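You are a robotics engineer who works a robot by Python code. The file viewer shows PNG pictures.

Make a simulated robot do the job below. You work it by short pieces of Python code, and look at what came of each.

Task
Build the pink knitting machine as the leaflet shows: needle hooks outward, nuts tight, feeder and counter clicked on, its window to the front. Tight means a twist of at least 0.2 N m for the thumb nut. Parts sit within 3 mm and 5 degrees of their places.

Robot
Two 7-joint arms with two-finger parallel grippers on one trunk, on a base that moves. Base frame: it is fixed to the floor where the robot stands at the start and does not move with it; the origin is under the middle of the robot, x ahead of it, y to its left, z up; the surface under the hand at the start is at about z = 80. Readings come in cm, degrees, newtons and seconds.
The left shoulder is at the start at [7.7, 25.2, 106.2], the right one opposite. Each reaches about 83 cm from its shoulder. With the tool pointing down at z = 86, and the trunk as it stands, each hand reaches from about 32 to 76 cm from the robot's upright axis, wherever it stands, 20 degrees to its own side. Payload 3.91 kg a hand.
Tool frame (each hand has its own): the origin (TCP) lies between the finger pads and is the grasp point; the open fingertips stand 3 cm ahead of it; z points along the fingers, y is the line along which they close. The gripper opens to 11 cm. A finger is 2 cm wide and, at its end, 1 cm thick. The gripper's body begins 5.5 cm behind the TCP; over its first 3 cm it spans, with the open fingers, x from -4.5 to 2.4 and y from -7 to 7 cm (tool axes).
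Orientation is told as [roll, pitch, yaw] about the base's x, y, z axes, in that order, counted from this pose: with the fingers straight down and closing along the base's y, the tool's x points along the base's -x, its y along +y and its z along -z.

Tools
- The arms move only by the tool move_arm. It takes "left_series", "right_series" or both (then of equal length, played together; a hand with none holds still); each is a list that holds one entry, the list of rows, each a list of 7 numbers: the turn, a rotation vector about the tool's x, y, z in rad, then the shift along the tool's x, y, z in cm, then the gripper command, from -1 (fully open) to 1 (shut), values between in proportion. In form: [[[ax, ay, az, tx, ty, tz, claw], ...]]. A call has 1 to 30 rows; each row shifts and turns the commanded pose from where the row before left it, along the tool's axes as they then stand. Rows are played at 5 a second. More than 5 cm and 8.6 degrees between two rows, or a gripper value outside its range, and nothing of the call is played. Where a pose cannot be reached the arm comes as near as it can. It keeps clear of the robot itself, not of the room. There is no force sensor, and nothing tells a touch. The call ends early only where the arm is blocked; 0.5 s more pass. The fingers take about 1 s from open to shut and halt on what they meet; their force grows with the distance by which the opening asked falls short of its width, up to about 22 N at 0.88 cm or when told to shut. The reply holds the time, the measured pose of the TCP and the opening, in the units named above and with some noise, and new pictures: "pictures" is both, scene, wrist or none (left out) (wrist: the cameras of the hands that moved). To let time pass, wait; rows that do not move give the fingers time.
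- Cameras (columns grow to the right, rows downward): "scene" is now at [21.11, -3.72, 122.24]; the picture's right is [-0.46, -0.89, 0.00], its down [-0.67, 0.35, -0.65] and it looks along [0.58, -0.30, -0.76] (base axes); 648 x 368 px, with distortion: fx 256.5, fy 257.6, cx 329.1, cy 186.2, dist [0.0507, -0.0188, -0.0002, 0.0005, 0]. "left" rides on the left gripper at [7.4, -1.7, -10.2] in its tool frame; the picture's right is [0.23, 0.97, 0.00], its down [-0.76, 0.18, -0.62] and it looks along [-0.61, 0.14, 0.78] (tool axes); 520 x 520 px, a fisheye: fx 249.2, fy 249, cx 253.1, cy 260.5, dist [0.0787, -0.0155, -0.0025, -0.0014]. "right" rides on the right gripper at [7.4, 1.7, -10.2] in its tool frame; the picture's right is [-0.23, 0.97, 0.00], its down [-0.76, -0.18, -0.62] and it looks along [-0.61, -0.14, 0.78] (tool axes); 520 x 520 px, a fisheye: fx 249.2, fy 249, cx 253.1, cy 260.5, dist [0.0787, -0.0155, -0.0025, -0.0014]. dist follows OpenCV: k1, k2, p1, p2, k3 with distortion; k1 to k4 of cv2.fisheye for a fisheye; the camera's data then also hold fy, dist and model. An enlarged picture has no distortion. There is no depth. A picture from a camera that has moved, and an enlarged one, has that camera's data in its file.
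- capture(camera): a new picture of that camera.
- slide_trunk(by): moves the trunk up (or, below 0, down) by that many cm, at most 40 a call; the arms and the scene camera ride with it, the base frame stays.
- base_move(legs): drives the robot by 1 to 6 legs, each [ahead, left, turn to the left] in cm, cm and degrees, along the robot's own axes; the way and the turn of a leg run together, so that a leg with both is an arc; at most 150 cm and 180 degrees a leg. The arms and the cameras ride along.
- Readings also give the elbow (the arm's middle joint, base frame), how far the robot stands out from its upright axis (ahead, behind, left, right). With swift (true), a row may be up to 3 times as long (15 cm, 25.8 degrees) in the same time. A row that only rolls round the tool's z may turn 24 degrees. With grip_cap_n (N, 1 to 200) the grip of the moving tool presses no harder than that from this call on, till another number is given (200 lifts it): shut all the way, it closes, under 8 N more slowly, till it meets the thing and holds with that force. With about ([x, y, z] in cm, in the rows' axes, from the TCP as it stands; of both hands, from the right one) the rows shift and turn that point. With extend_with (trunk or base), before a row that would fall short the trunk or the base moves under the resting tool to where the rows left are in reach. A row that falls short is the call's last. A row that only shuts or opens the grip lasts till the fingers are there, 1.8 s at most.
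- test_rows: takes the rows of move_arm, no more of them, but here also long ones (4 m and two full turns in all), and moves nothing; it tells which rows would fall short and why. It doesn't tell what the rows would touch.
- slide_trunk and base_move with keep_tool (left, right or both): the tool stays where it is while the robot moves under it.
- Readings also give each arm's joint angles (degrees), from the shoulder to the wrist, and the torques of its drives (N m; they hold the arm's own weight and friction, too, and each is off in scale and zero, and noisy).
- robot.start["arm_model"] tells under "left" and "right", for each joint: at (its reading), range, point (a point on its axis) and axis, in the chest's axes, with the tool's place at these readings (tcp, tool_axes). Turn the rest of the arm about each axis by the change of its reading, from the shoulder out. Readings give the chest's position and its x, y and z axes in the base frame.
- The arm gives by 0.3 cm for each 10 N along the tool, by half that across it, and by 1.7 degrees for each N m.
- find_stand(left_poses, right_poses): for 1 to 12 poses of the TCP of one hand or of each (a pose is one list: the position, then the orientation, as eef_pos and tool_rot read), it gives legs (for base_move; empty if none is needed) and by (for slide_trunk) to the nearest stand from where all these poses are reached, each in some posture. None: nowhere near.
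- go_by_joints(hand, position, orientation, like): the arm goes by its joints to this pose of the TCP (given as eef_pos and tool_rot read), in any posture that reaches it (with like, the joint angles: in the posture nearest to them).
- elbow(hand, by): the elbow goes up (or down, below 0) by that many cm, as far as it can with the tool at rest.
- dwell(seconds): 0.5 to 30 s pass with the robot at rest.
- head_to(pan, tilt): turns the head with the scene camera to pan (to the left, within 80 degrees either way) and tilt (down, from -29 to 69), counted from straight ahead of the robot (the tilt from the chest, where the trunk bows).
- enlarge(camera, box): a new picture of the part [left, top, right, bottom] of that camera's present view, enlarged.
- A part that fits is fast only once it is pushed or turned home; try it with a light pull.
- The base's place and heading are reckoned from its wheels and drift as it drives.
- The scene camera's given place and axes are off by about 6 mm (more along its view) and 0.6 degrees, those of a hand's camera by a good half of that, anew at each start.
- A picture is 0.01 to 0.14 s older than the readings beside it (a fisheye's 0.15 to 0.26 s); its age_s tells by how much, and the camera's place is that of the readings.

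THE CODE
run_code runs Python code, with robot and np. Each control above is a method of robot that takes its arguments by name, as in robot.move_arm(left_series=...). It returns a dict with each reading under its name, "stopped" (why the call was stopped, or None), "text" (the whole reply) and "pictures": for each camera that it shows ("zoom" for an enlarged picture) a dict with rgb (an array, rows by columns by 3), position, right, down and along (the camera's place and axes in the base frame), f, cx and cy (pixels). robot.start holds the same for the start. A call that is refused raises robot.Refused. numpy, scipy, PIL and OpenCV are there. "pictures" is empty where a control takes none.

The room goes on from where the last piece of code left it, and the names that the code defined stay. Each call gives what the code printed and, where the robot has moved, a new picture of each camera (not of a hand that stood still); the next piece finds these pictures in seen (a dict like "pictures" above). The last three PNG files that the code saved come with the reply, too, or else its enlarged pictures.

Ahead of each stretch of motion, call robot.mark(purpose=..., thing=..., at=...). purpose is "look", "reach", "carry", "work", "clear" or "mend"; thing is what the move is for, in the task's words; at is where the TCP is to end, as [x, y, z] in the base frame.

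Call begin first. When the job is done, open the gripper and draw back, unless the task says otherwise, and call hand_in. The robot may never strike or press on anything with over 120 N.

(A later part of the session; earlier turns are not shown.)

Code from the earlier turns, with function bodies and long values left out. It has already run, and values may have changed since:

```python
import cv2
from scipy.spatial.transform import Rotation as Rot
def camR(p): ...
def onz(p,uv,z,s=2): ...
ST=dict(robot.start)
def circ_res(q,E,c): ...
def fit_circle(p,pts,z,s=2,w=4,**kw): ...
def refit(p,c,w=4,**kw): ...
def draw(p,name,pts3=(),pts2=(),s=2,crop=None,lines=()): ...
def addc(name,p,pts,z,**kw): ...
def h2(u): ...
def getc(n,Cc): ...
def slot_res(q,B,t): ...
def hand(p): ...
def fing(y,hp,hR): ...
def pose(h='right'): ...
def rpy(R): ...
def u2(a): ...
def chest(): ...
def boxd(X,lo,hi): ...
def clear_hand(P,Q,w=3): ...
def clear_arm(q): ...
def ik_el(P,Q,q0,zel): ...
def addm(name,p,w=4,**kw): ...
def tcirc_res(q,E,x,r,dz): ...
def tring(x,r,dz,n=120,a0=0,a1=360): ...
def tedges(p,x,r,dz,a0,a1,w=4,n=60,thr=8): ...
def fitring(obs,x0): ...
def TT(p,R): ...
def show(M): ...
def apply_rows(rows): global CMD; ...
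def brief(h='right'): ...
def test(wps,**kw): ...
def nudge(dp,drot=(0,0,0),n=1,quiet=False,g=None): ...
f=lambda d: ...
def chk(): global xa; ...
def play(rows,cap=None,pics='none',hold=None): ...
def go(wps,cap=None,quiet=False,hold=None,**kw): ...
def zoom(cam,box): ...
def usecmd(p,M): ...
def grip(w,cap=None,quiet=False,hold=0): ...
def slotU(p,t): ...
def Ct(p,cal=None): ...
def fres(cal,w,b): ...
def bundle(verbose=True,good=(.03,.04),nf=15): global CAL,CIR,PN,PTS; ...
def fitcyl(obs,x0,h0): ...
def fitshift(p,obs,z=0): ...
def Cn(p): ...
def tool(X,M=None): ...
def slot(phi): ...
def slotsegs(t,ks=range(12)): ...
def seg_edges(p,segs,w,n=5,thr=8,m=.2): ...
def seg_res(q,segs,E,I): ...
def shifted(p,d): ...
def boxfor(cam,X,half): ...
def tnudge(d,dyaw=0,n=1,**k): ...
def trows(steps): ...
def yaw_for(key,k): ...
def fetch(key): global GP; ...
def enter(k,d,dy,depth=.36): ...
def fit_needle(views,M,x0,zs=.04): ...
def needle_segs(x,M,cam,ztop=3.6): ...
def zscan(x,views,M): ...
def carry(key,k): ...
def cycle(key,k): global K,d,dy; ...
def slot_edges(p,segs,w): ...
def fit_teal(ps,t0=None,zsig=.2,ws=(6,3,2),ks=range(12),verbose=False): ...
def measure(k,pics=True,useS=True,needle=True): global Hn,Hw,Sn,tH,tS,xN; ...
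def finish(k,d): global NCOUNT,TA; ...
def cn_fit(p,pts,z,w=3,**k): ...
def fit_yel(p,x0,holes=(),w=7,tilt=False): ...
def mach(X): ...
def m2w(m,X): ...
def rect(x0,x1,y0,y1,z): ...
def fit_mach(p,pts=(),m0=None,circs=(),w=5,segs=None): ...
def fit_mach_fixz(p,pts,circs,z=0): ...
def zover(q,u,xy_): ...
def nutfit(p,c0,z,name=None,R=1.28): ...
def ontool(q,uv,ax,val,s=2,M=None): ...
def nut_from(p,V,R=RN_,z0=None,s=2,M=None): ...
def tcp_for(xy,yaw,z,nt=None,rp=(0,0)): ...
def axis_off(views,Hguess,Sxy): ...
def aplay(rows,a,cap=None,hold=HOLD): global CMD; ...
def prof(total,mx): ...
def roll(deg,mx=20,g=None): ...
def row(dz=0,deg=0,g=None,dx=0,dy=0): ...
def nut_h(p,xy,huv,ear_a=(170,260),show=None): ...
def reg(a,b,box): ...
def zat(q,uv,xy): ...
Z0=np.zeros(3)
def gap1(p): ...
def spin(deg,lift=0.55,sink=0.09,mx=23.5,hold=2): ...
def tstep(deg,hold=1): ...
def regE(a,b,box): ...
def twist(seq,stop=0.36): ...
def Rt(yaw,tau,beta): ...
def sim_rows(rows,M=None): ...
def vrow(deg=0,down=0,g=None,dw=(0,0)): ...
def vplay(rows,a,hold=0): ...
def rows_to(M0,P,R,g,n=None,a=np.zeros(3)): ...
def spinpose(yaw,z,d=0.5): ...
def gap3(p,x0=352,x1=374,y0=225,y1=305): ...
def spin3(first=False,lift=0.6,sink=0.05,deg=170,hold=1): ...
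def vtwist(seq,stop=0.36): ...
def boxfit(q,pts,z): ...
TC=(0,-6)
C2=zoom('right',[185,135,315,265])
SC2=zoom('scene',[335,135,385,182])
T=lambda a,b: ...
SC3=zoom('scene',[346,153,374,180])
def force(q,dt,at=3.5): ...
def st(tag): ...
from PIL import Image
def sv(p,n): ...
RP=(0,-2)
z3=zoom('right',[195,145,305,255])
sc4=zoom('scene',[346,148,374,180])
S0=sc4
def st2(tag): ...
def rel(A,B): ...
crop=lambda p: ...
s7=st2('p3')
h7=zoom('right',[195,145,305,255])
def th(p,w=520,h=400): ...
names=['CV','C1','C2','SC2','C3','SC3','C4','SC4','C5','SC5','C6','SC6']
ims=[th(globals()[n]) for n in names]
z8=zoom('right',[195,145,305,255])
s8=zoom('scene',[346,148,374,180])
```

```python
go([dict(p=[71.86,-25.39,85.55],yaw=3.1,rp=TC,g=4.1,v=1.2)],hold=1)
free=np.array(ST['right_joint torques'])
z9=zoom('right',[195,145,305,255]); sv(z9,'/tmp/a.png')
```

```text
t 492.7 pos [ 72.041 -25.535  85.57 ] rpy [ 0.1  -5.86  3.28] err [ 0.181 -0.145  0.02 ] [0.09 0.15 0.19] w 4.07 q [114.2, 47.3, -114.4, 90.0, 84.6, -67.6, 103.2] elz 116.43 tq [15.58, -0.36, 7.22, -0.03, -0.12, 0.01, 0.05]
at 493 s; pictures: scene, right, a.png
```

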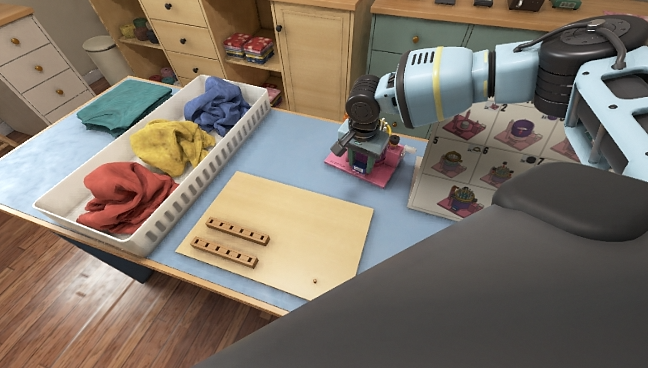

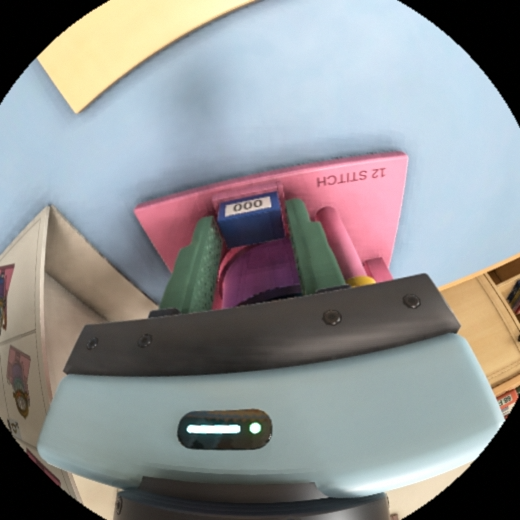

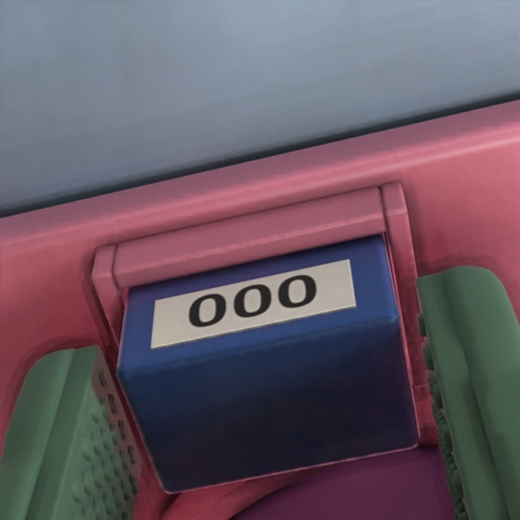

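```python
robot.mark(purpose='work',thing='counter (light pull to try the click)',at=[71.86,-25.39,85.95])
grip(0,cap=3,hold=1)
REF=zoom('right',[195,145,305,255]); st('gripped'); print('counter vs open',reg(z9,REF,(140,265,380,370)),'rim',reg(z9,REF,(60,120,440,205)))
vplay([vrow(0,-0.2),vrow(0,-0.2)],Z0,hold=1)
z10=st('pull'); print('counter shift',reg(REF,z10,(140,265,380,370))); brief()
sv(REF,'/tmp/a.png'); sv(z10,'/tmp/b.png')
```

```text
t 493.9 pos [ 72.013 -25.5    85.59 ] rpy [ 0.16 -5.87  3.3 ] err [ 0.153 -0.11   0.04 ] [0.15 0.14 0.22] w 3.58 q [114.2, 47.3, -114.4, 90.1, 84.6, -67.6, 103.2] elz 116.79 tq [15.36, 0.78, 6.95, -0.14, -0.04, -0.18, 0.03] 
gripped cmd z 85.55 read z 85.59 F [ 0.  -0.9  0.1] rim shift px [-0.  0.]
counter vs open [-1.798  8.286] rim [-1.549  6.885]
pull cmd z 85.95 read z 85.99 F [-0.4 -0.9  1.6] rim shift px [  0.62 -12.18]
counter shift [-0.094 -2.611]
t 494.8 pos [ 71.971 -25.471  85.99 ] rpy [ 0.13 -5.93  3.2 ] err [ 0.111 -0.081  0.04 ] [0.13 0.08 0.11] w 3.58 q [114.6, 47.5, -114.2, 90.5, 84.6, -68.1, 103.4] elz 116.9 tq [15.95, -0.67, 7.5, -0.39, 0.03, -0.16, -0.02]
at 495 s; pictures: scene, right, a.png, b.png
```

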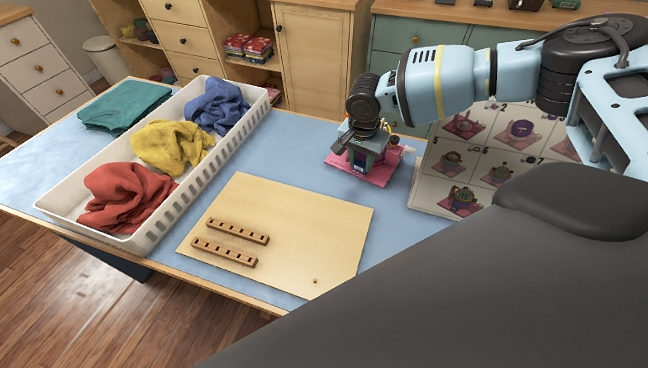

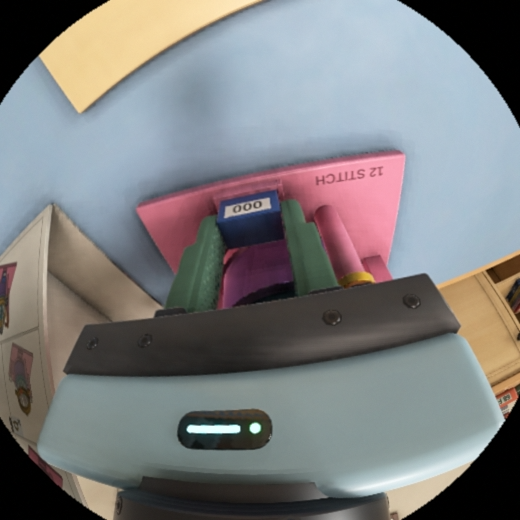

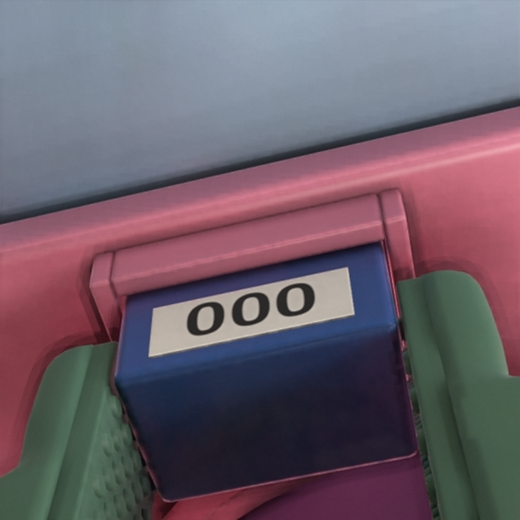

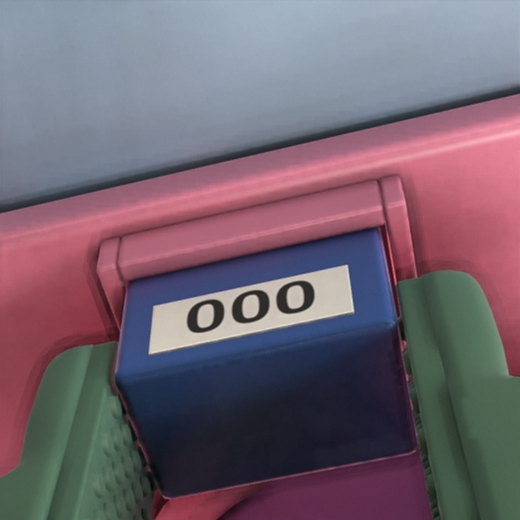

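```python
def big(p,box,s=4,g=0.6):
    x0,y0,x1,y1=box; A=(p['rgb'][y0:y1,x0:x1].astype(float)/255)**g*255
    return Image.fromarray(A.astype(np.uint8)).resize(((x1-x0)*s,(y1-y0)*s),Image.BICUBIC)
big(z9,(70,160,450,510),4).save('/tmp/a.png')
big(s8,(200,120,450,350),6).save('/tmp/b.png')
```

```text
at 495 s; pictures: a.png, b.png
```

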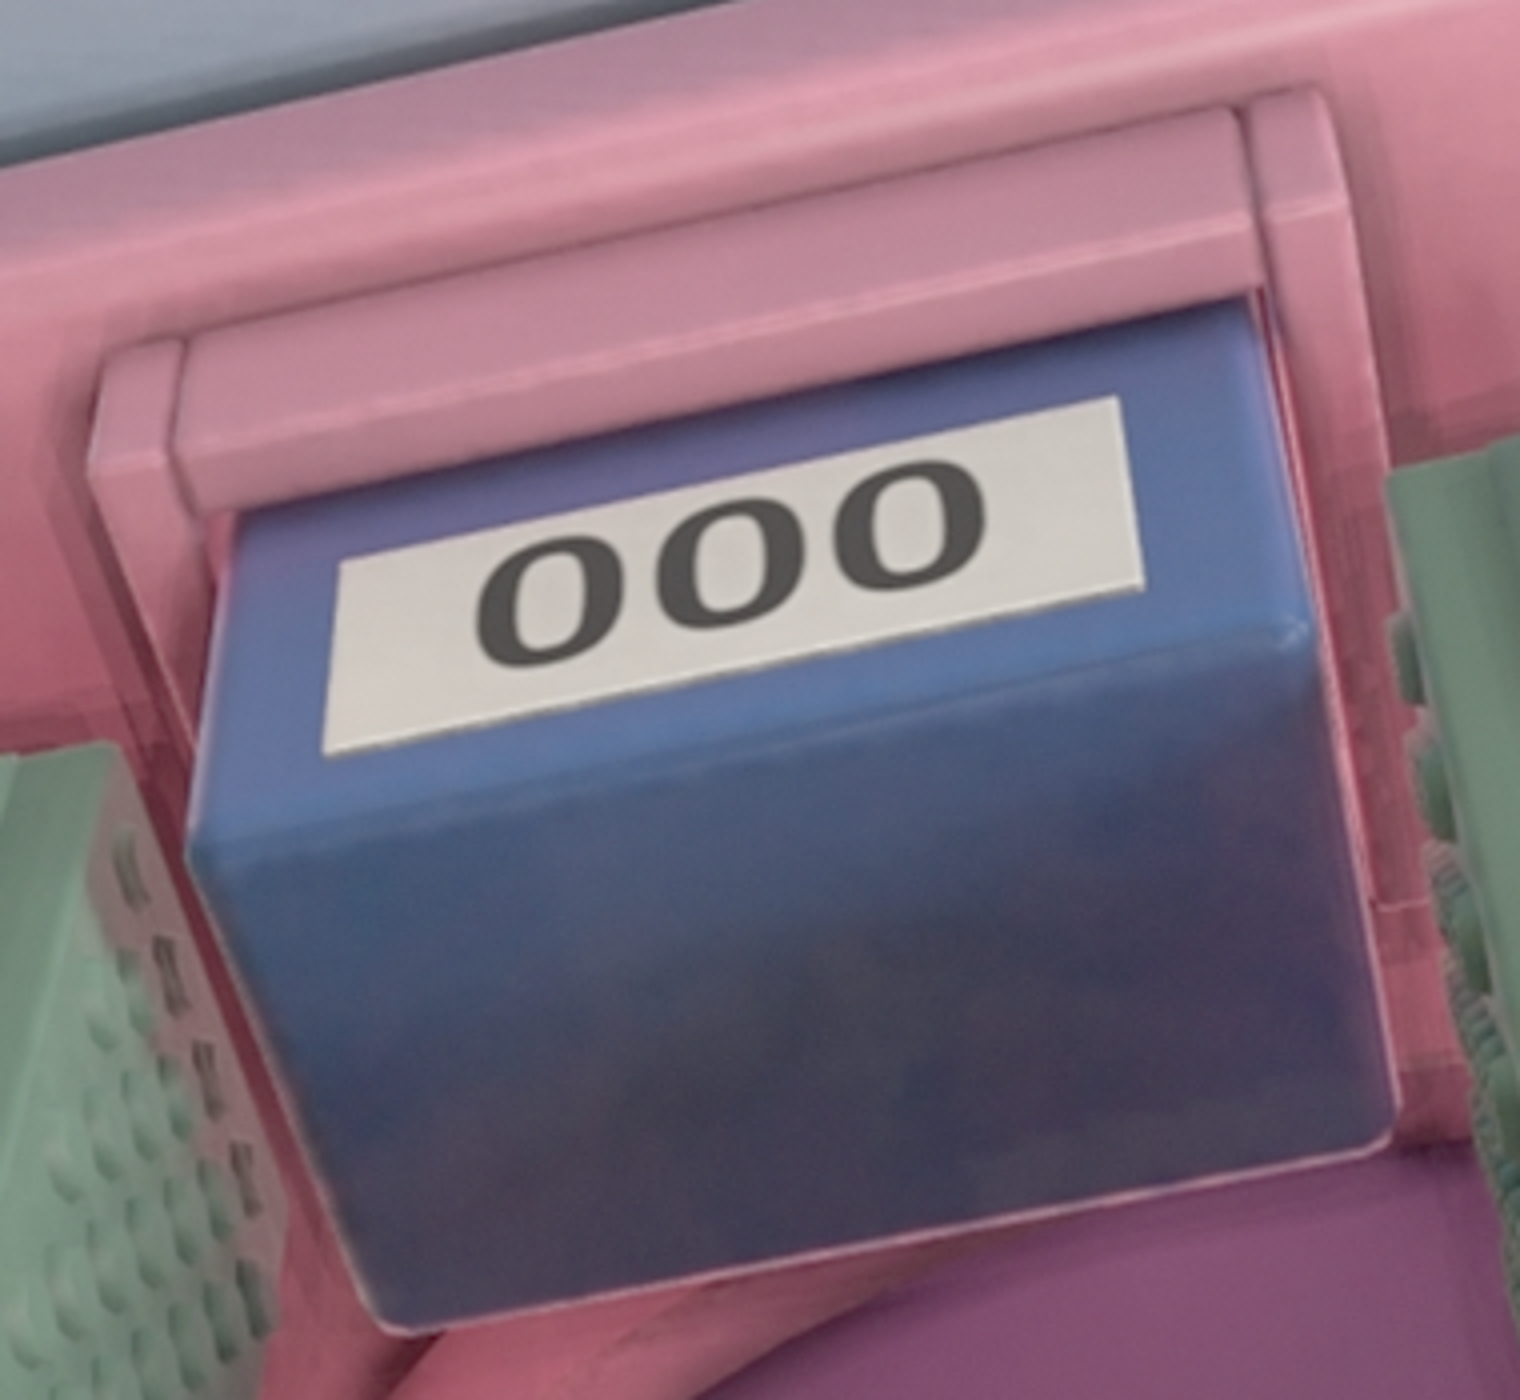

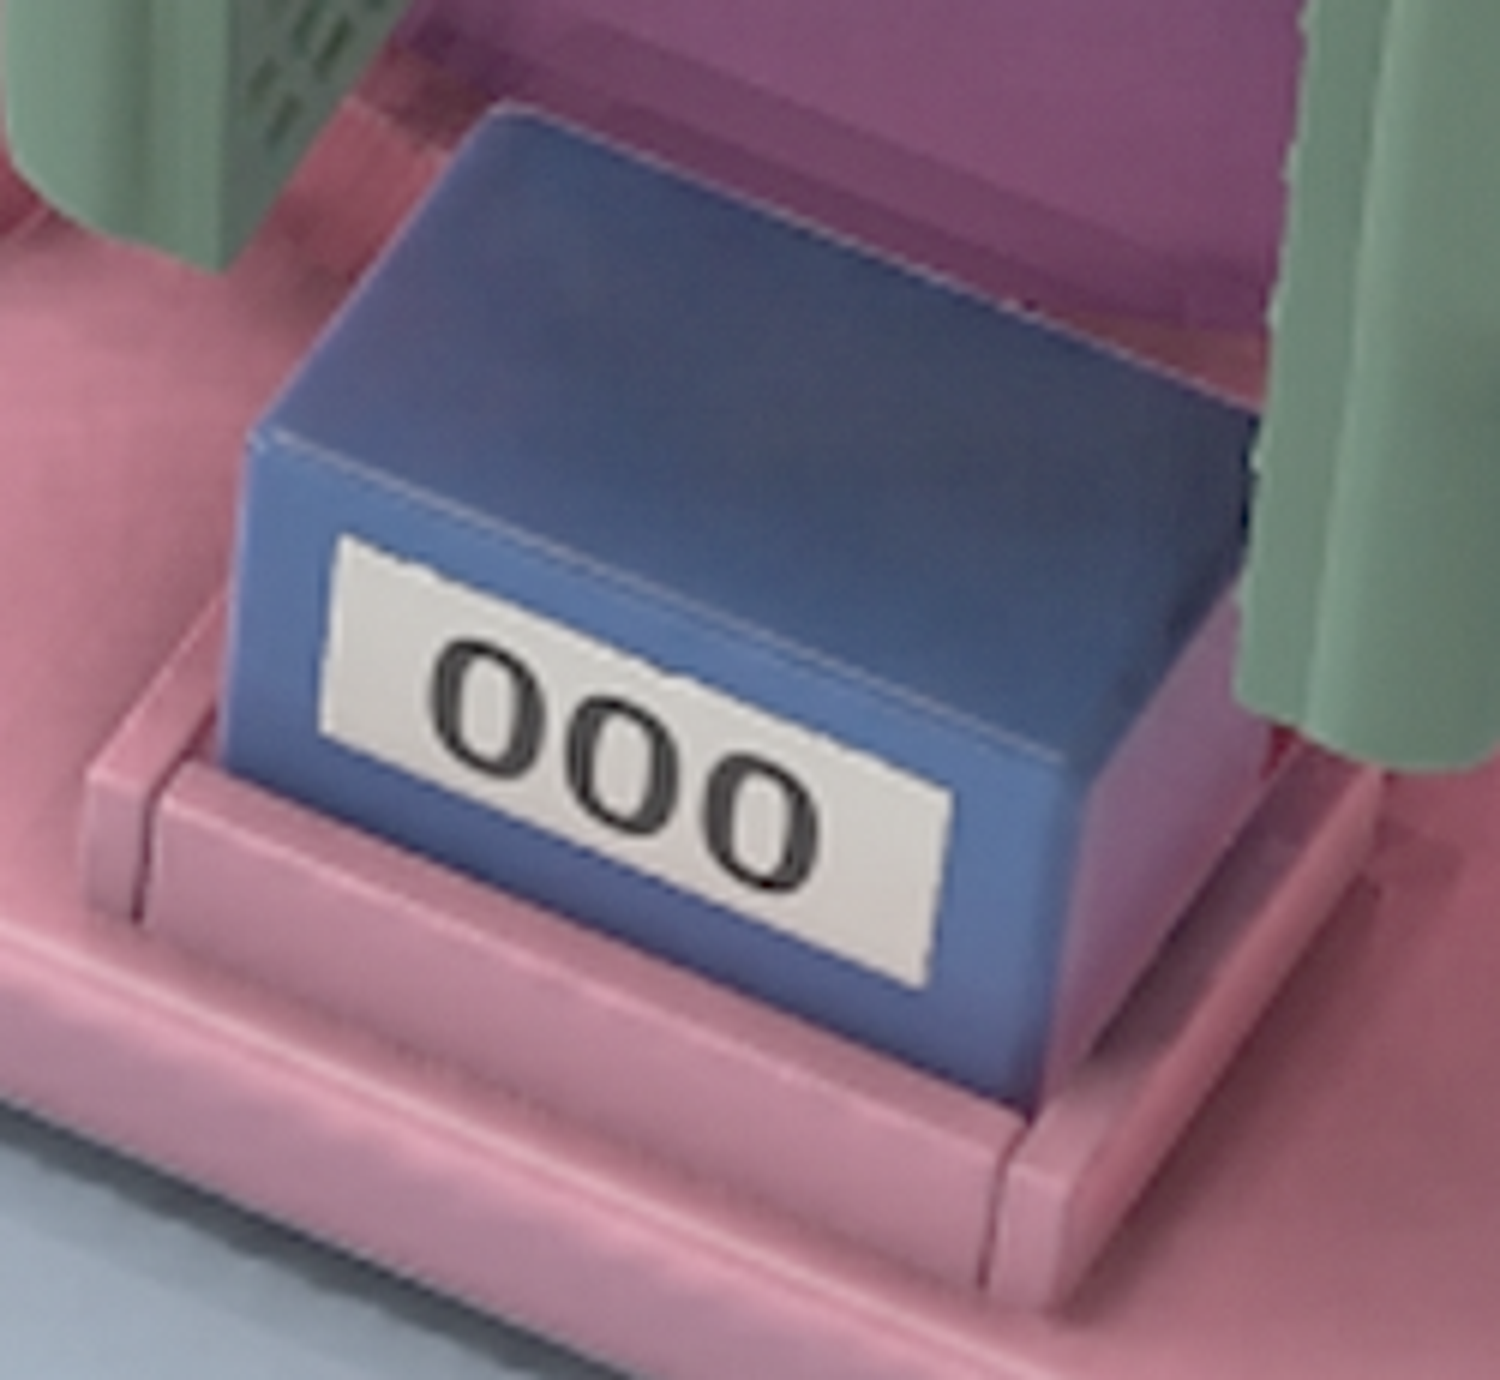

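```python
print(SC3['rgb'].shape,SC2['rgb'].shape,C2['rgb'].shape)
big(SC3,(200,50,450,340),5).save('/tmp/a.png')
big(C2,(110,130,420,470),4).save('/tmp/b.png')
big(SC2,(230,130,430,340),6).save('/tmp/c.png')
```

```text
(372, 648, 3) (372, 648, 3) (520, 520, 3)
at 495 s; pictures: a.png, b.png, c.png
```

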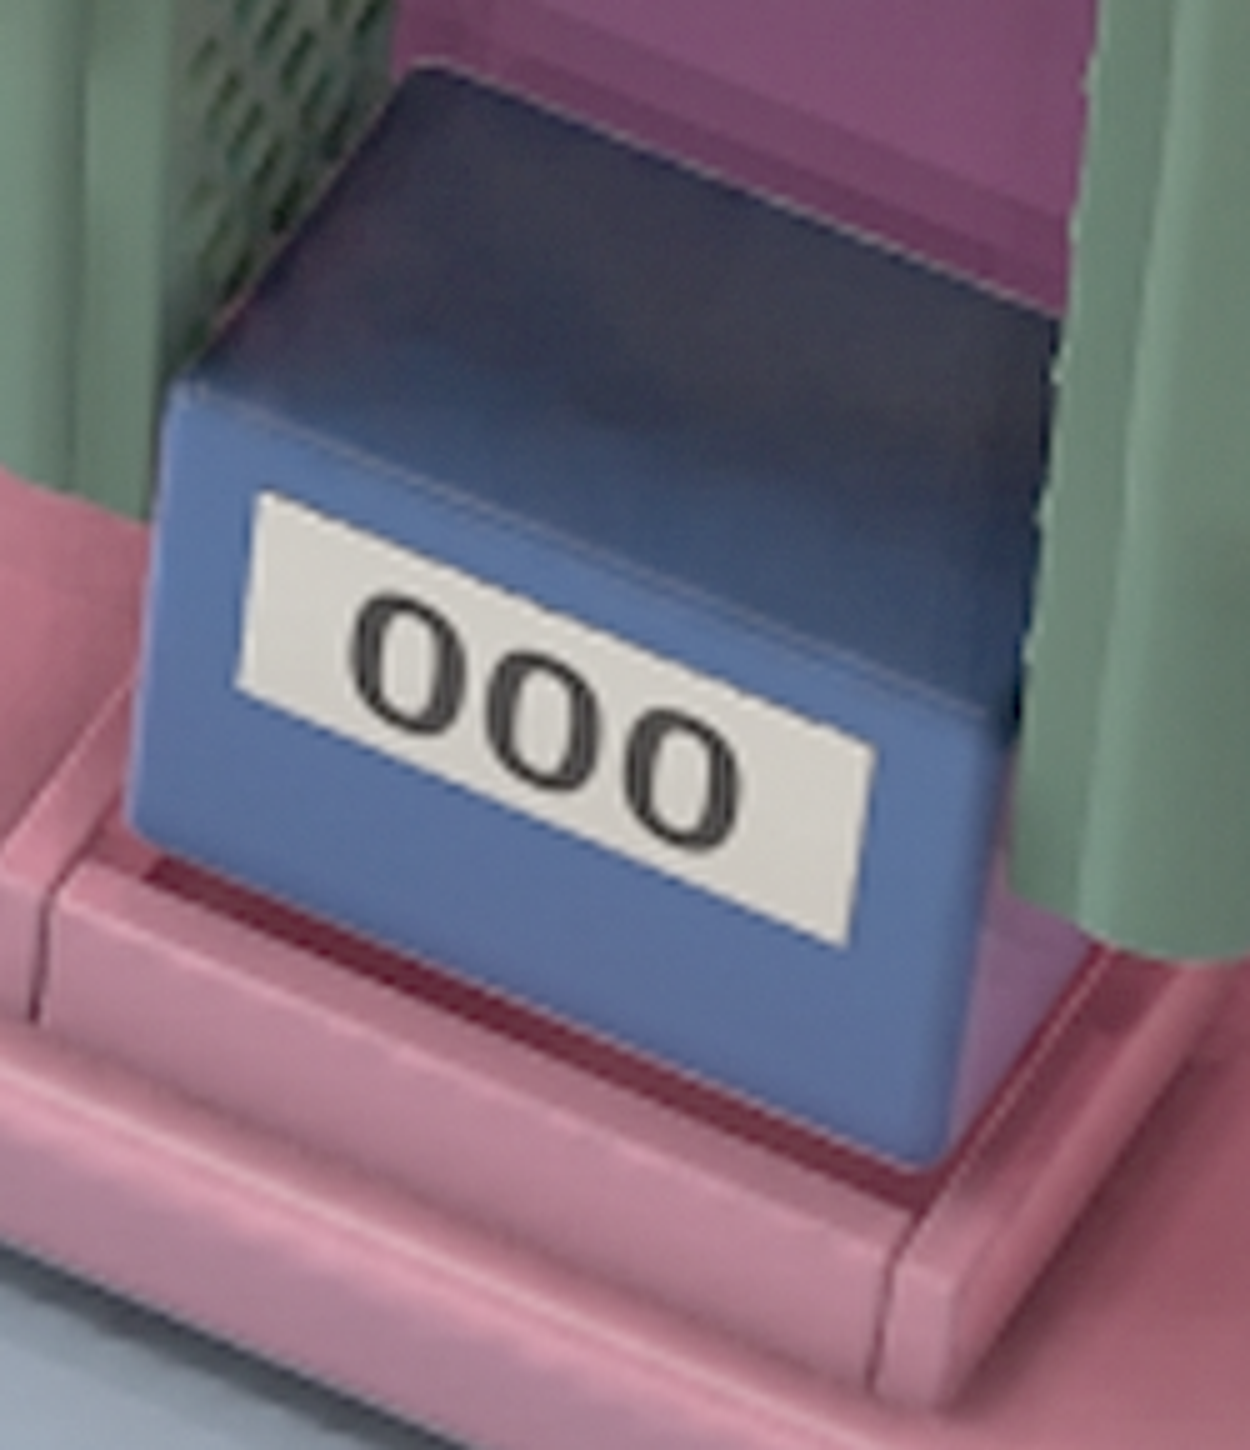

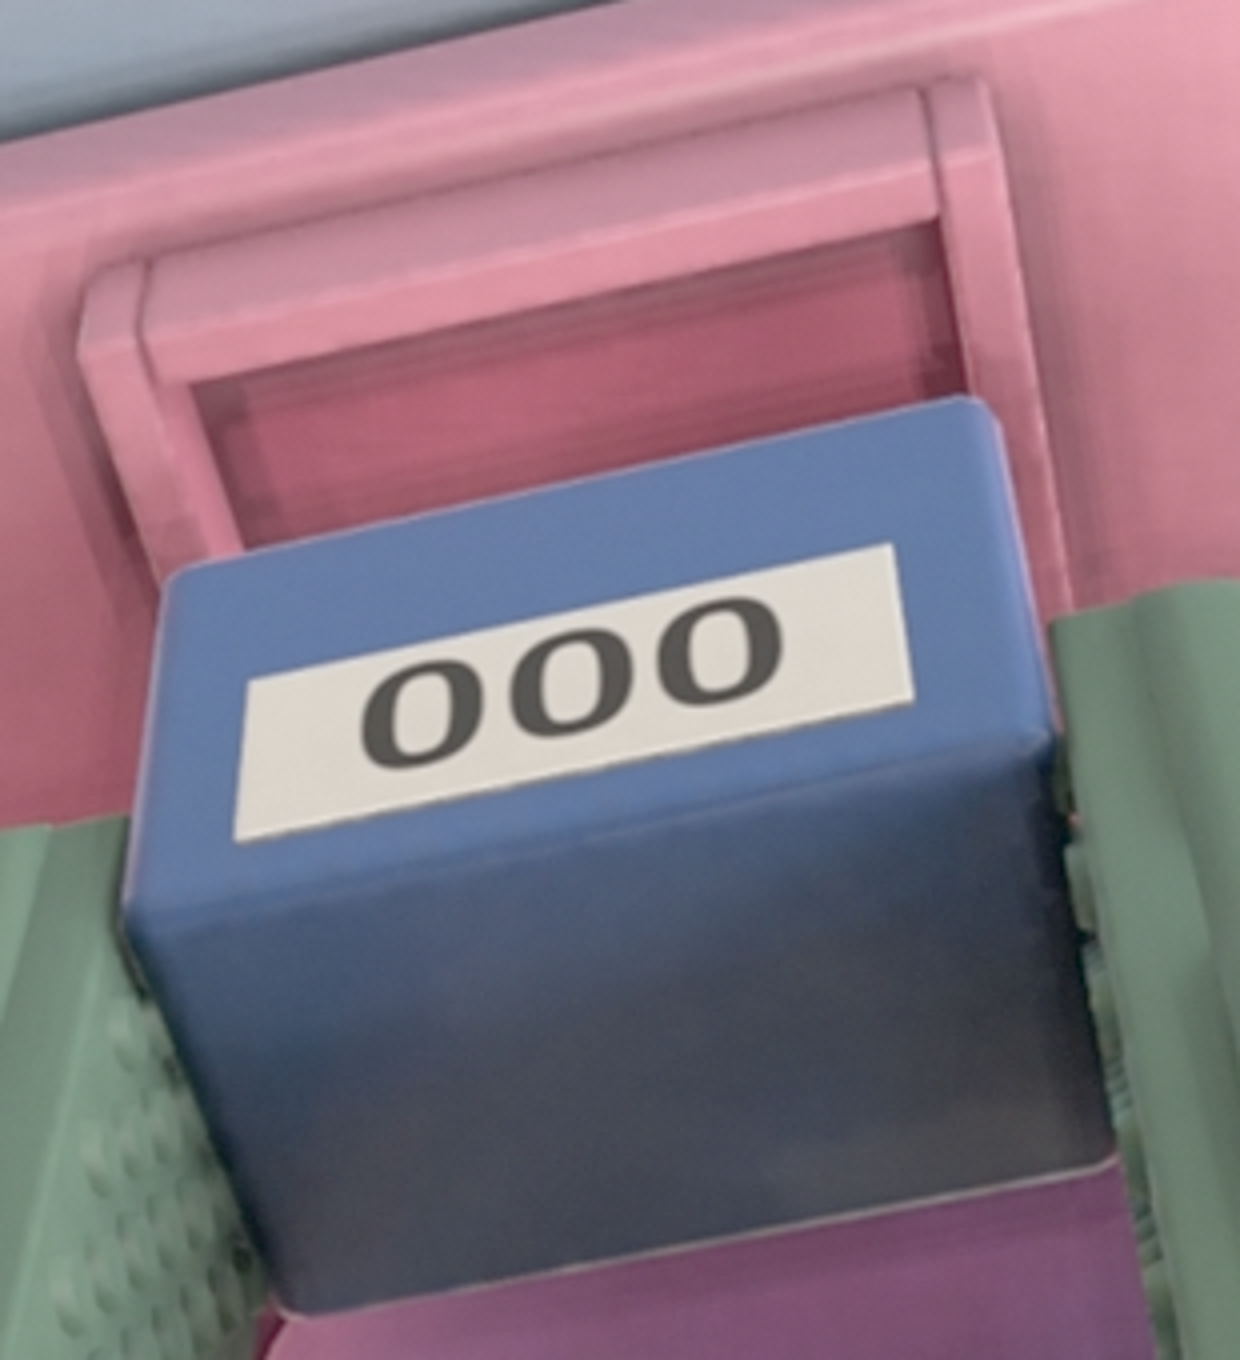

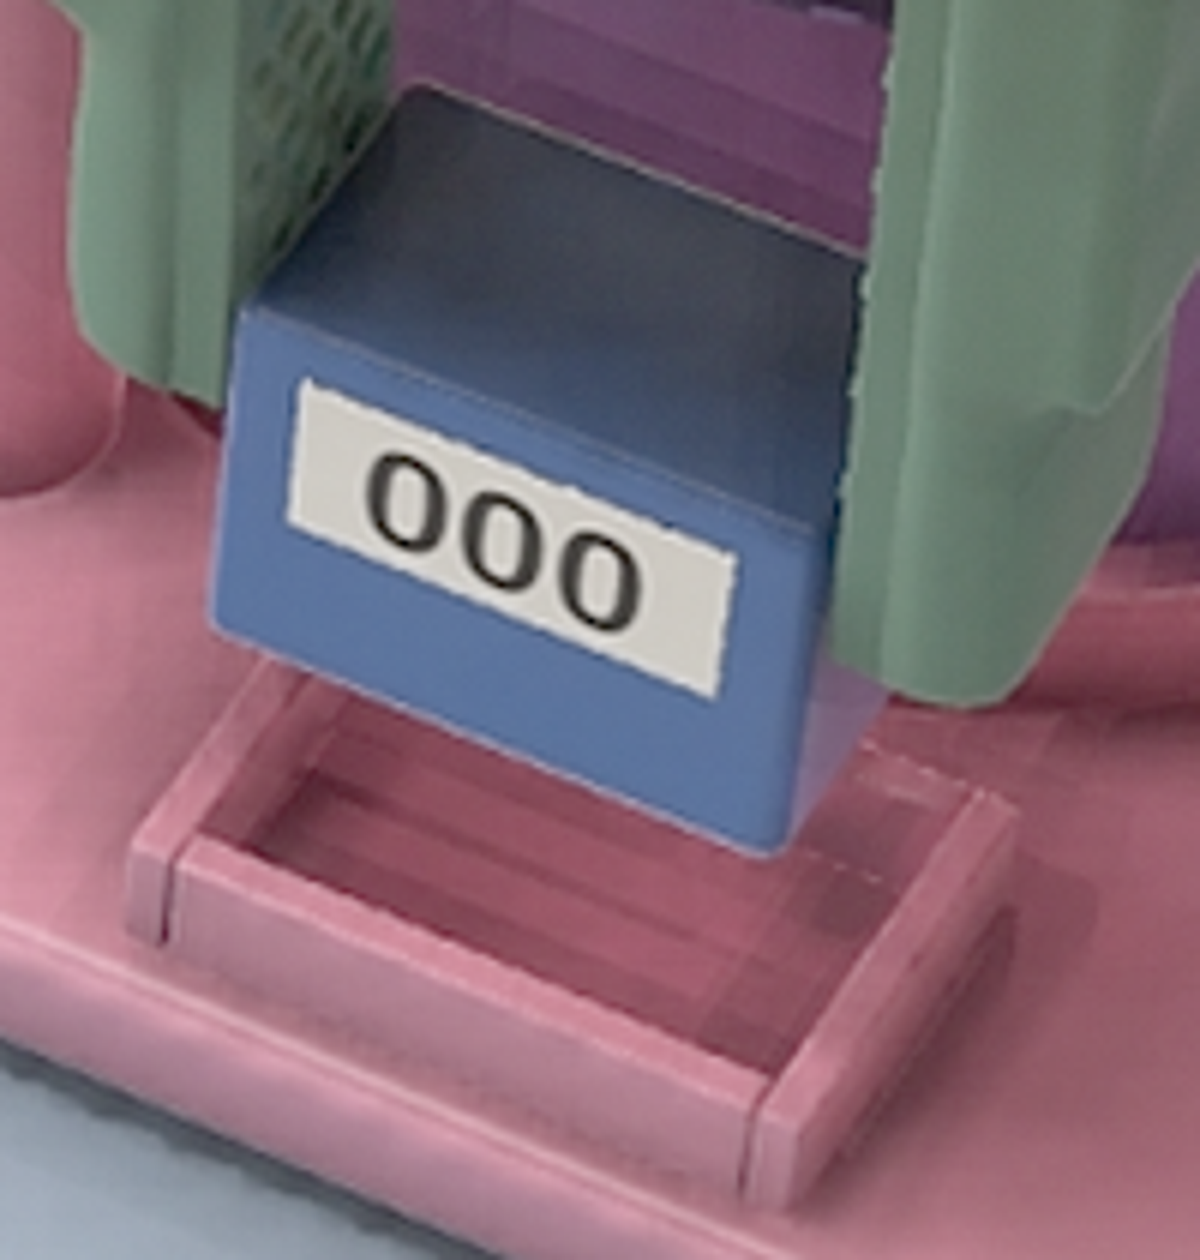

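```python
from scipy.optimize import least_squares
def pj(p,X,dR=np.zeros(3),dt=np.zeros(3)):
    R=Rot.from_rotvec(dR).as_matrix()@camR(p); x=(X-np.array(p['position'])-dt)@R
    return np.c_[p['cx']+p['f']*x[:,0]/x[:,2],p['cy']+p.get('fy',p['f'])*x[:,1]/x[:,2]]
def un(pts,o,s): return (np.array(pts,float)+.5)/s-.5+np.array(o)
H_s=un([(185,342),(172,455),(205,520),(1240,105),(1255,218),(1268,288)],(70,160),4)   # -y seam (bottom, top front, top inner), +y seam
H_w=un([(341,562),(323,753),(1117,395),(1144,588)],(70,160),4)   # -y bot, -y top, +y bot, +y top
S_s=un([(984,1293),(1005,1165),(1030,1122),(137,922),(157,800),(188,757)],(200,120),6)
S_w=un([(925,990),(953,793),(320,730),(342,534)],(200,120),6)
Rz=Rot.from_euler('z',3.35,degrees=True).as_matrix(); O=np.array([71.0,-25.35,81.25])
def mod(x):
    a,t,h,Wl,W0,W1,cx_,cy_=x[:8]
    S=np.array([[-t,-a,0],[-t,-a,h],[0,-a,h],[-t,a,0],[-t,a,h],[0,a,h]]); W=np.array([[cx_,cy_-Wl,W0],[cx_,cy_-Wl,W1],[cx_,cy_+Wl,W0],[cx_,cy_+Wl,W1]])
    return np.r_[S,W]@Rz.T+O
def res(x):
    X=mod(x); r1=pj(z9,X,x[8:11],x[11:14])-np.r_[H_s,H_w]; r2=pj(s8,X,x[14:17],x[17:20])-np.r_[S_s,S_w]
    return np.r_[r1.ravel(),r2.ravel(),x[8:11]/0.01,x[11:14]/0.3,x[14:17]/0.012,x[17:20]/0.8]
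r=least_squares(res,np.r_[1.85,.25,.8,1.3,1,2,0.05,0,np.zeros(12)]); cov=np.linalg.inv(r.jac.T@r.jac)*0.6**2
for n,v,s in zip('a t h Wl W0 W1 cx cy'.split(),r.x,np.sqrt(np.diag(cov))): print(n,round(v,3),round(s,3))
print(r.fun.round(1))
# window bottom to underside, from the in-air pictures
for p,w,line,o,s in ((SC3,[(847,948),(875,748),(238,686),(262,488)],[(160,850),(900,1166)],(200,50),5),(C2,[(249,682),(235,842),(892,543),(914,701)],[(190,565),(960,396)],(110,130),4)):
    Wl,W0,W1=r.x[3:6]; Hm=cv2.getPerspectiveTransform(np.float32(un(w,o,s)),np.float32([[-Wl,0],[-Wl,W1-W0],[Wl,0],[Wl,W1-W0]]))
    print(cv2.perspectiveTransform(np.float32(un(line,o,s))[None],Hm)[0])
```

```text
a 1.831 0.012
t 0.265 0.008
h 0.736 0.013
Wl 1.297 0.009
W0 1.189 0.028
W1 2.298 0.03
cx -0.0 0.018
cy -0.005 0.006
[ 1.4 -0.2  0.4 -0.4 -1.5  0.2 -1.   0.6  0.5 -0.6  0.4  0.1  0.2 -0.  -0.   0.9 -0.1  0.1 -0.2 -0.6 -0.1 -0.4 -0.1  0.2  0.8 -0.1  0.6  0.4 -0.5 -0.2 -0.4
 -0.3 -0.3 -0.1  0.2  0.4 -0.2  0.  -0.1  0.1 -0.1 -0.8  0.7  1.4  0.1 -0.1 -0.1 -0.4  0.6 -0.3  0.   0.4]
[[ 1.538 -1.065]
 [-1.627 -1.03 ]]
[[-1.606 -1.017]
 [ 1.646 -0.994]]
at 495 s; pictures: none, as the robot has not moved
```

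```python
robot.mark(purpose='mend',thing='counter (insert afresh, since it did not click)',at=[71.86,-25.39,86.7])
grip(0,cap=200,hold=0)
G0=zoom('right',[195,145,305,255]); G0s=zoom('scene',[346,148,374,180])
vplay([vrow(0,-0.6),vrow(0,-0.9),vrow(0,-0.6),vrow(0,0),vrow(0,0.7),vrow(0,0.65)],Z0,hold=1)
brief()
G1_=zoom('right',[195,145,305,255]); G1s=zoom('scene',[346,148,374,180])
big(G1_,(60,110,450,510),3).save('/tmp/a.png'); big(G1s,(190,60,460,360),4).save('/tmp/b.png')
print('counter in hand',reg(G0,G1_,(140,265,380,370)),'vs REF',reg(REF,G1_,(140,265,380,370)))
```

```text
t 495.5 pos [ 71.969 -25.464  85.999] rpy [ 0.1  -5.92  3.21] err [ 0.109 -0.074  0.049] [0.1  0.09 0.12] w 3.5 q [114.6, 47.5, -114.2, 90.5, 84.7, -68.2, 103.3] elz 116.9 tq [15.52, -0.3, 7.42, -0.29, -0.07, -0.02, 0.02] 
t 497.2 pos [ 71.946 -25.396  86.682] rpy [ 0.16 -5.94  3.33] err [ 0.086 -0.006 -0.018] [0.15 0.06 0.25] w 3.5 q [114.8, 47.8, -113.2, 90.9, 84.7, -69.3, 103.3] elz 116.92 tq [15.11, 0.43, 7.35, -0.25, -0.13, 0.04, 0.03] 
counter in hand [-0.016 -0.01 ] vs REF [-0.221 -2.567]
at 497 s; pictures: scene, right, a.png, b.png
```

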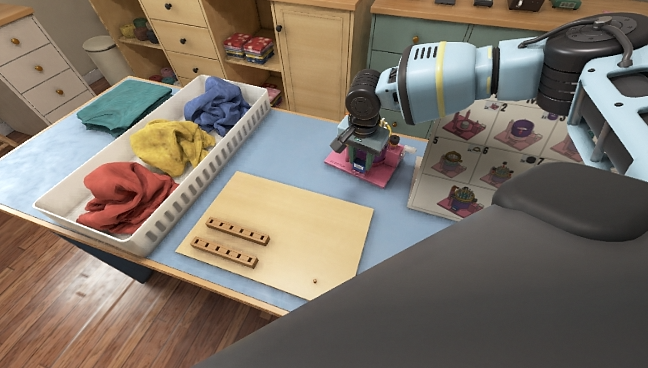

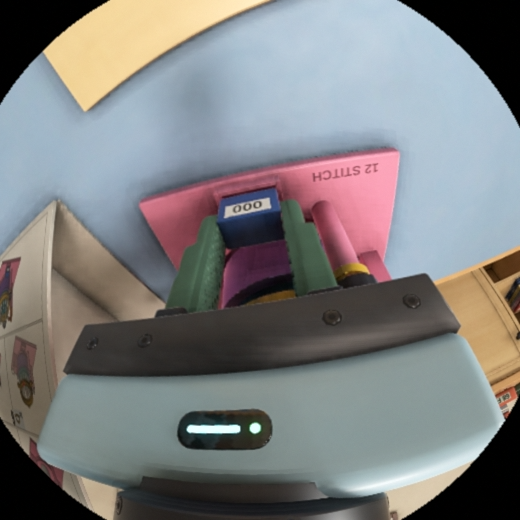

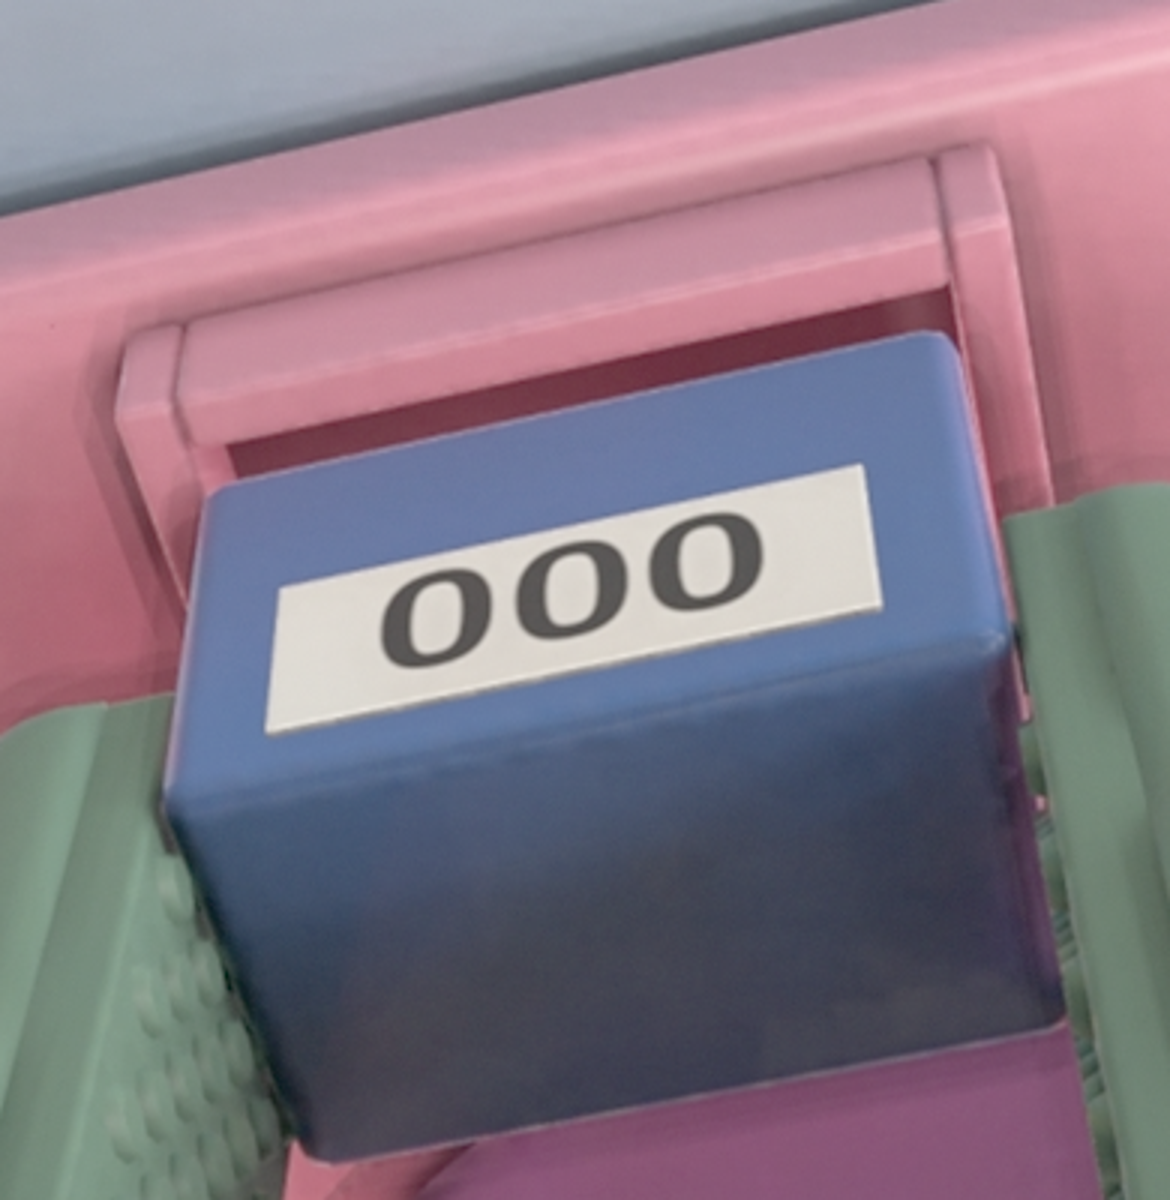

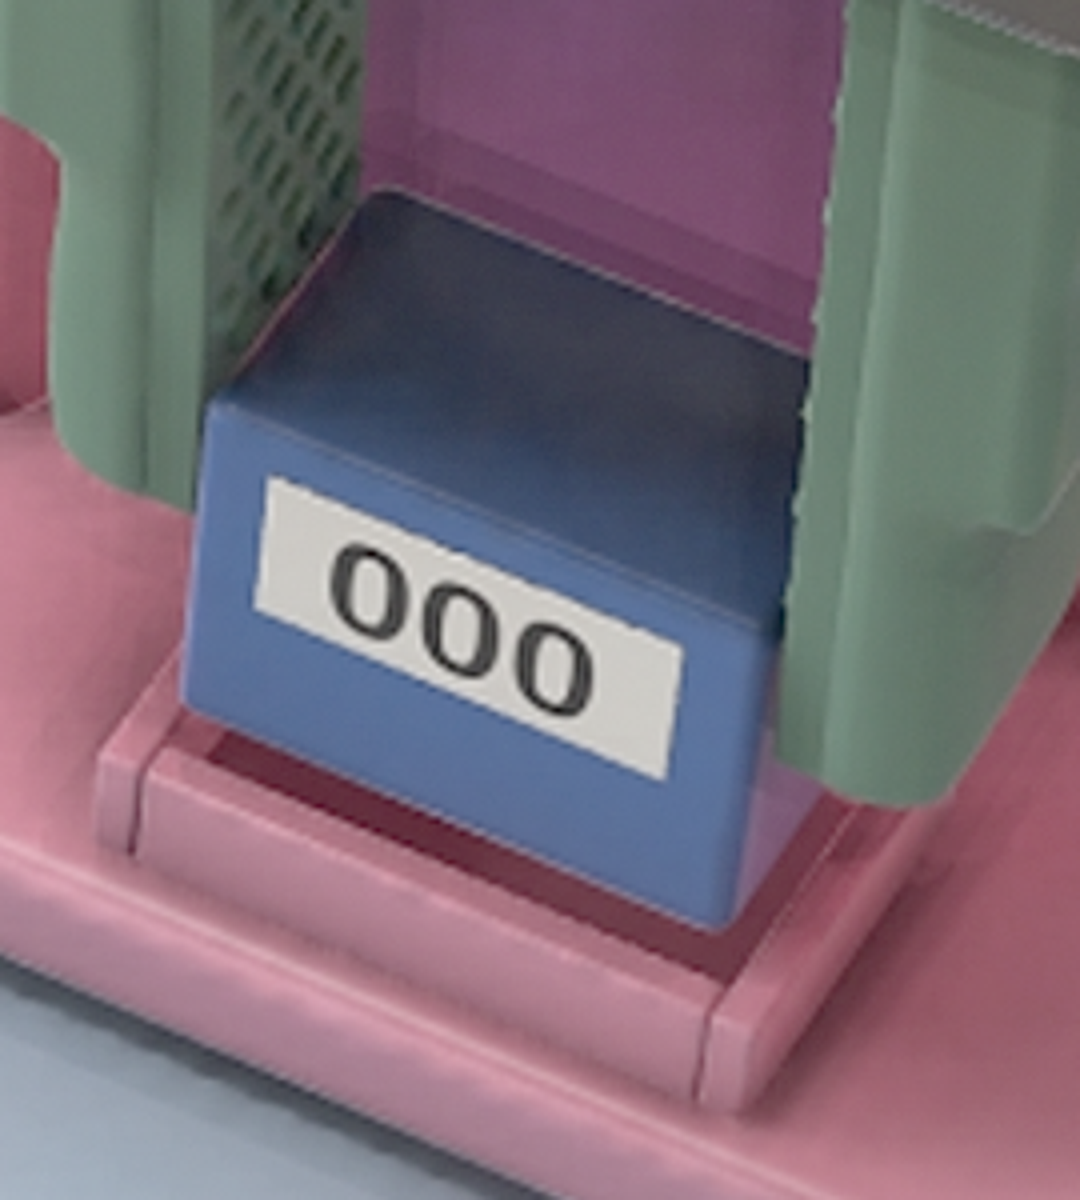

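```python
from scipy.ndimage import map_coordinates, gaussian_filter
def wincorners(p):
    im=p['rgb'].astype(np.float32); m=((im.min(2)>0.62*np.percentile(im.min(2)[170:400,130:380],97))&(im.max(2)-im.min(2)<32)&(im[...,0]>=im[...,2]-3)).astype(np.uint8)
    n,l,s_,c_=cv2.connectedComponentsWithStats(m); cand=[i for i in range(1,n) if 1500<s_[i,4]<14000 and s_[i,2]>80 and 100<c_[i,0]<400 and c_[i,1]>130]
    i=max(cand,key=lambda i:s_[i,4]); P=np.argwhere(l==i)[:,::-1].astype(np.float32); hull=cv2.convexHull(P)
    for e in np.arange(1,12,.5):
        q=cv2.approxPolyDP(hull,e,True)
        if len(q)==4:break
    q=q[:,0].astype(float); c=q.mean(0); q=q[np.argsort(np.arctan2(*(q-c).T[::-1]))]
    g=gaussian_filter(im[...,0],0.7); L=[]
    for a_,b_ in zip(q,np.roll(q,-1,0)):
        d=(b_-a_)/np.linalg.norm(b_-a_); nn=np.array([d[1],-d[0]]); E=[]
        for t in np.linspace(.12,.88,30):
            o=a_+(b_-a_)*t; s=np.linspace(-3.5,3.5,29); v=map_coordinates(g,(o[None]+s[:,None]*nn).T[::-1],order=1); w=np.maximum(-np.diff(v),0)**2
            E.append(o+nn*((s[1:]+s[:-1])/2@w/w.sum()))
        E=np.array(E); m_=E.mean(0); u=np.linalg.svd(E-m_)[2][1]; L.append(np.r_[u,-u@m_])
    Cn=[np.cross(L[i-1],L[i]) for i in range(4)]; Cn=np.array([x[:2]/x[2] for x in Cn])   # TL,TR,BR,BL in the picture
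    return Cn[[0,3,1,2]] if p['cam']=='right' else Cn[[2,1,3,0]]
def seams(p,ref,pts,init):
    A=ref['rgb'].astype(np.float32)[...,0];B=p['rgb'].astype(np.float32)[...,0]
    hp=lambda x:gaussian_filter(x,0.8)-gaussian_filter(x,5)
    out=[]
    for k in (0,3):
        c=(pts[k]+pts[k+1])/2; r_=17; x0,y0=int(c[0]-r_),int(c[1]-r_); T=hp(A)[y0:y0+2*r_,x0:x0+2*r_]
        ci=c+init[k//3]; X0,Y0=int(ci[0]-r_-16),int(ci[1]-r_-16); Sx_=hp(B)[Y0:Y0+2*r_+32,X0:X0+2*r_+32]
        sc=cv2.matchTemplate(Sx_,T,cv2.TM_CCOEFF_NORMED); j=np.unravel_index(sc.argmax(),sc.shape)
        W=np.float32([[1,0,j[1]],[0,1,j[0]]]); _,W=cv2.findTransformECC(T,Sx_,W,cv2.MOTION_TRANSLATION,(3,100,1e-6),None,1)
        out.append(c+W[:,2]+[X0-x0,Y0-y0])
    return np.array(out)
XB=r.x.copy()
def place(h,s,ih=((0,0),(0,0))):
    wh,ws=wincorners(h),wincorners(s); sh=seams(h,z9,H_s,np.array(ih)); ss=seams(s,s8,S_s,np.zeros((2,2)))
    a,t,hh,Wl,W0,W1=XB[:6]; Sm=np.array([[-t,-a,hh/2],[-t,a,hh/2]])@Rz.T+O
    W=np.array([[0,-Wl,W0],[0,-Wl,W1],[0,Wl,W0],[0,Wl,W1]])
    def f(x):
        X=np.r_[Sm,((W-[1.04,0,0])@Rot.from_rotvec(x[3:6]).as_matrix().T+[1.04,0,0]+x[:3])@Rz.T+O]
        return np.r_[((pj(h,X,XB[8:11]+x[6:9],XB[11:14]+x[9:12])-np.r_[sh,wh])/0.3).ravel(),((pj(s,X,XB[14:17]+x[12:15],XB[17:20]+x[15:18])-np.r_[ss,ws])/0.3).ravel(),x[6:9]/0.003,x[9:12]/0.15,x[12:15]/0.003,x[15:18]/0.3,x[3:6]/0.01]
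    q=least_squares(f,np.zeros(18)); return np.r_[q.x[:3],np.degrees(q.x[3:6])],np.sqrt((q.fun**2).mean())
PB,e=place(z9,s8); print(PB.round(3),e)
for nm,h,s,ih in (('G0',G0,G0s,((2,-8),(0,-8))),('G1',G1_,G1s,((4,-30),(-6,-25))),('z3/sc4',z3,sc4,((0,14),(0,14))),('h7',h7,s7,((18,-12),(0,-15))),('z8',z8,s8,((20,-50),(0,-47)))):
    try: x,e=place(h,s,ih); print(nm,(x-PB).round(3),round(e,2))
    except Exception as ex: print(nm,ex)
```

```text
[  0.476  -1.363   0.002 -44.099 -12.802 -18.106] 53.52829786236693
G0 [ 0.09  -0.023  0.166 -0.026 -0.351  0.06 ] 53.63
G1 [ 0.25   0.059  0.434  0.024 -0.826  0.51 ] 53.88
z3/sc4 [ 0.004  0.001 -0.008  0.173  0.356 -0.517] 53.59
h7 [ -4.867   2.871   8.766 133.676  -8.647  40.46 ] 91.21
z8 [-0.007  0.003  0.025 -1.257 -0.631  1.252] 52.71
at 497 s; pictures: none, as the robot has not moved
```

```python
print(wincorners(z9).round(1),H_w.round(1)); print(wincorners(s8).round(1),S_w.round(1))
print(seams(z9,z9,H_s,np.zeros((2,2))),seams(s8,s8,S_s,np.zeros((2,2))))
```

```text
[[154.8 300. ]
 [150.1 348.6]
 [349.  258.4]
 [355.8 305.8]] [[154.9 300.1]
 [150.4 347.9]
 [348.9 258.4]
 [355.6 306.6]]
[[358.1 251.5]
 [255.9 208.4]
 [353.3 284.3]
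 [252.5 241.3]] [[353.8 284.6]
 [358.4 251.8]
 [252.9 241.2]
 [256.6 208.6]]
[[114.25 259.25]
 [381.5  200.  ]] [[365.333 324.417]
 [224.083 263.083]]
at 497 s; pictures: none, as the robot has not moved
```

```python
_wc=wincorners
def wincorners(p):
    Cn=_wc(p); Cn=Cn[np.argsort(Cn[:,0])]; Lf=Cn[:2][np.argsort(Cn[:2,1])]; Rt=Cn[2:][np.argsort(Cn[2:,1])]
    return np.r_[Lf,Rt] if p['cam']=='right' else np.r_[Rt[::-1],Lf[::-1]]
PB,e=place(z9,s8); print(PB.round(3),e)
for nm,h,s,ih in (('G0',G0,G0s,((2,-8),(0,-8))),('G1',G1_,G1s,((4,-30),(-6,-25))),('z3/sc4',z3,sc4,((0,14),(0,14))),('h7',h7,s7,((18,-12),(0,-15))),('z8',z8,s8,((20,-50),(0,-47)))):
    try: x,e=place(h,s,ih); print(nm,(x-PB).round(3),round(e,2))
    except Exception as ex: print(nm,ex)
```

```text
[-0.001 -0.006 -0.006 -0.183 -0.052 -0.109] 0.38119576921374543
G0 [-0.035 -0.035  0.397  0.04  -0.193 -0.052] 0.48
G1 [-0.105  0.02   1.092 -0.04  -0.132 -0.011] 0.65
z3/sc4 [ 0.023  0.005 -0.025 -0.064  0.014 -0.044] 0.58
h7 [-0.034  0.003 -0.021 -0.143  0.334  0.077] 2.94
z8 [-0.017 -0.003  0.008  0.048  0.136 -0.135] 0.57
at 497 s; pictures: none, as the robot has not moved
```

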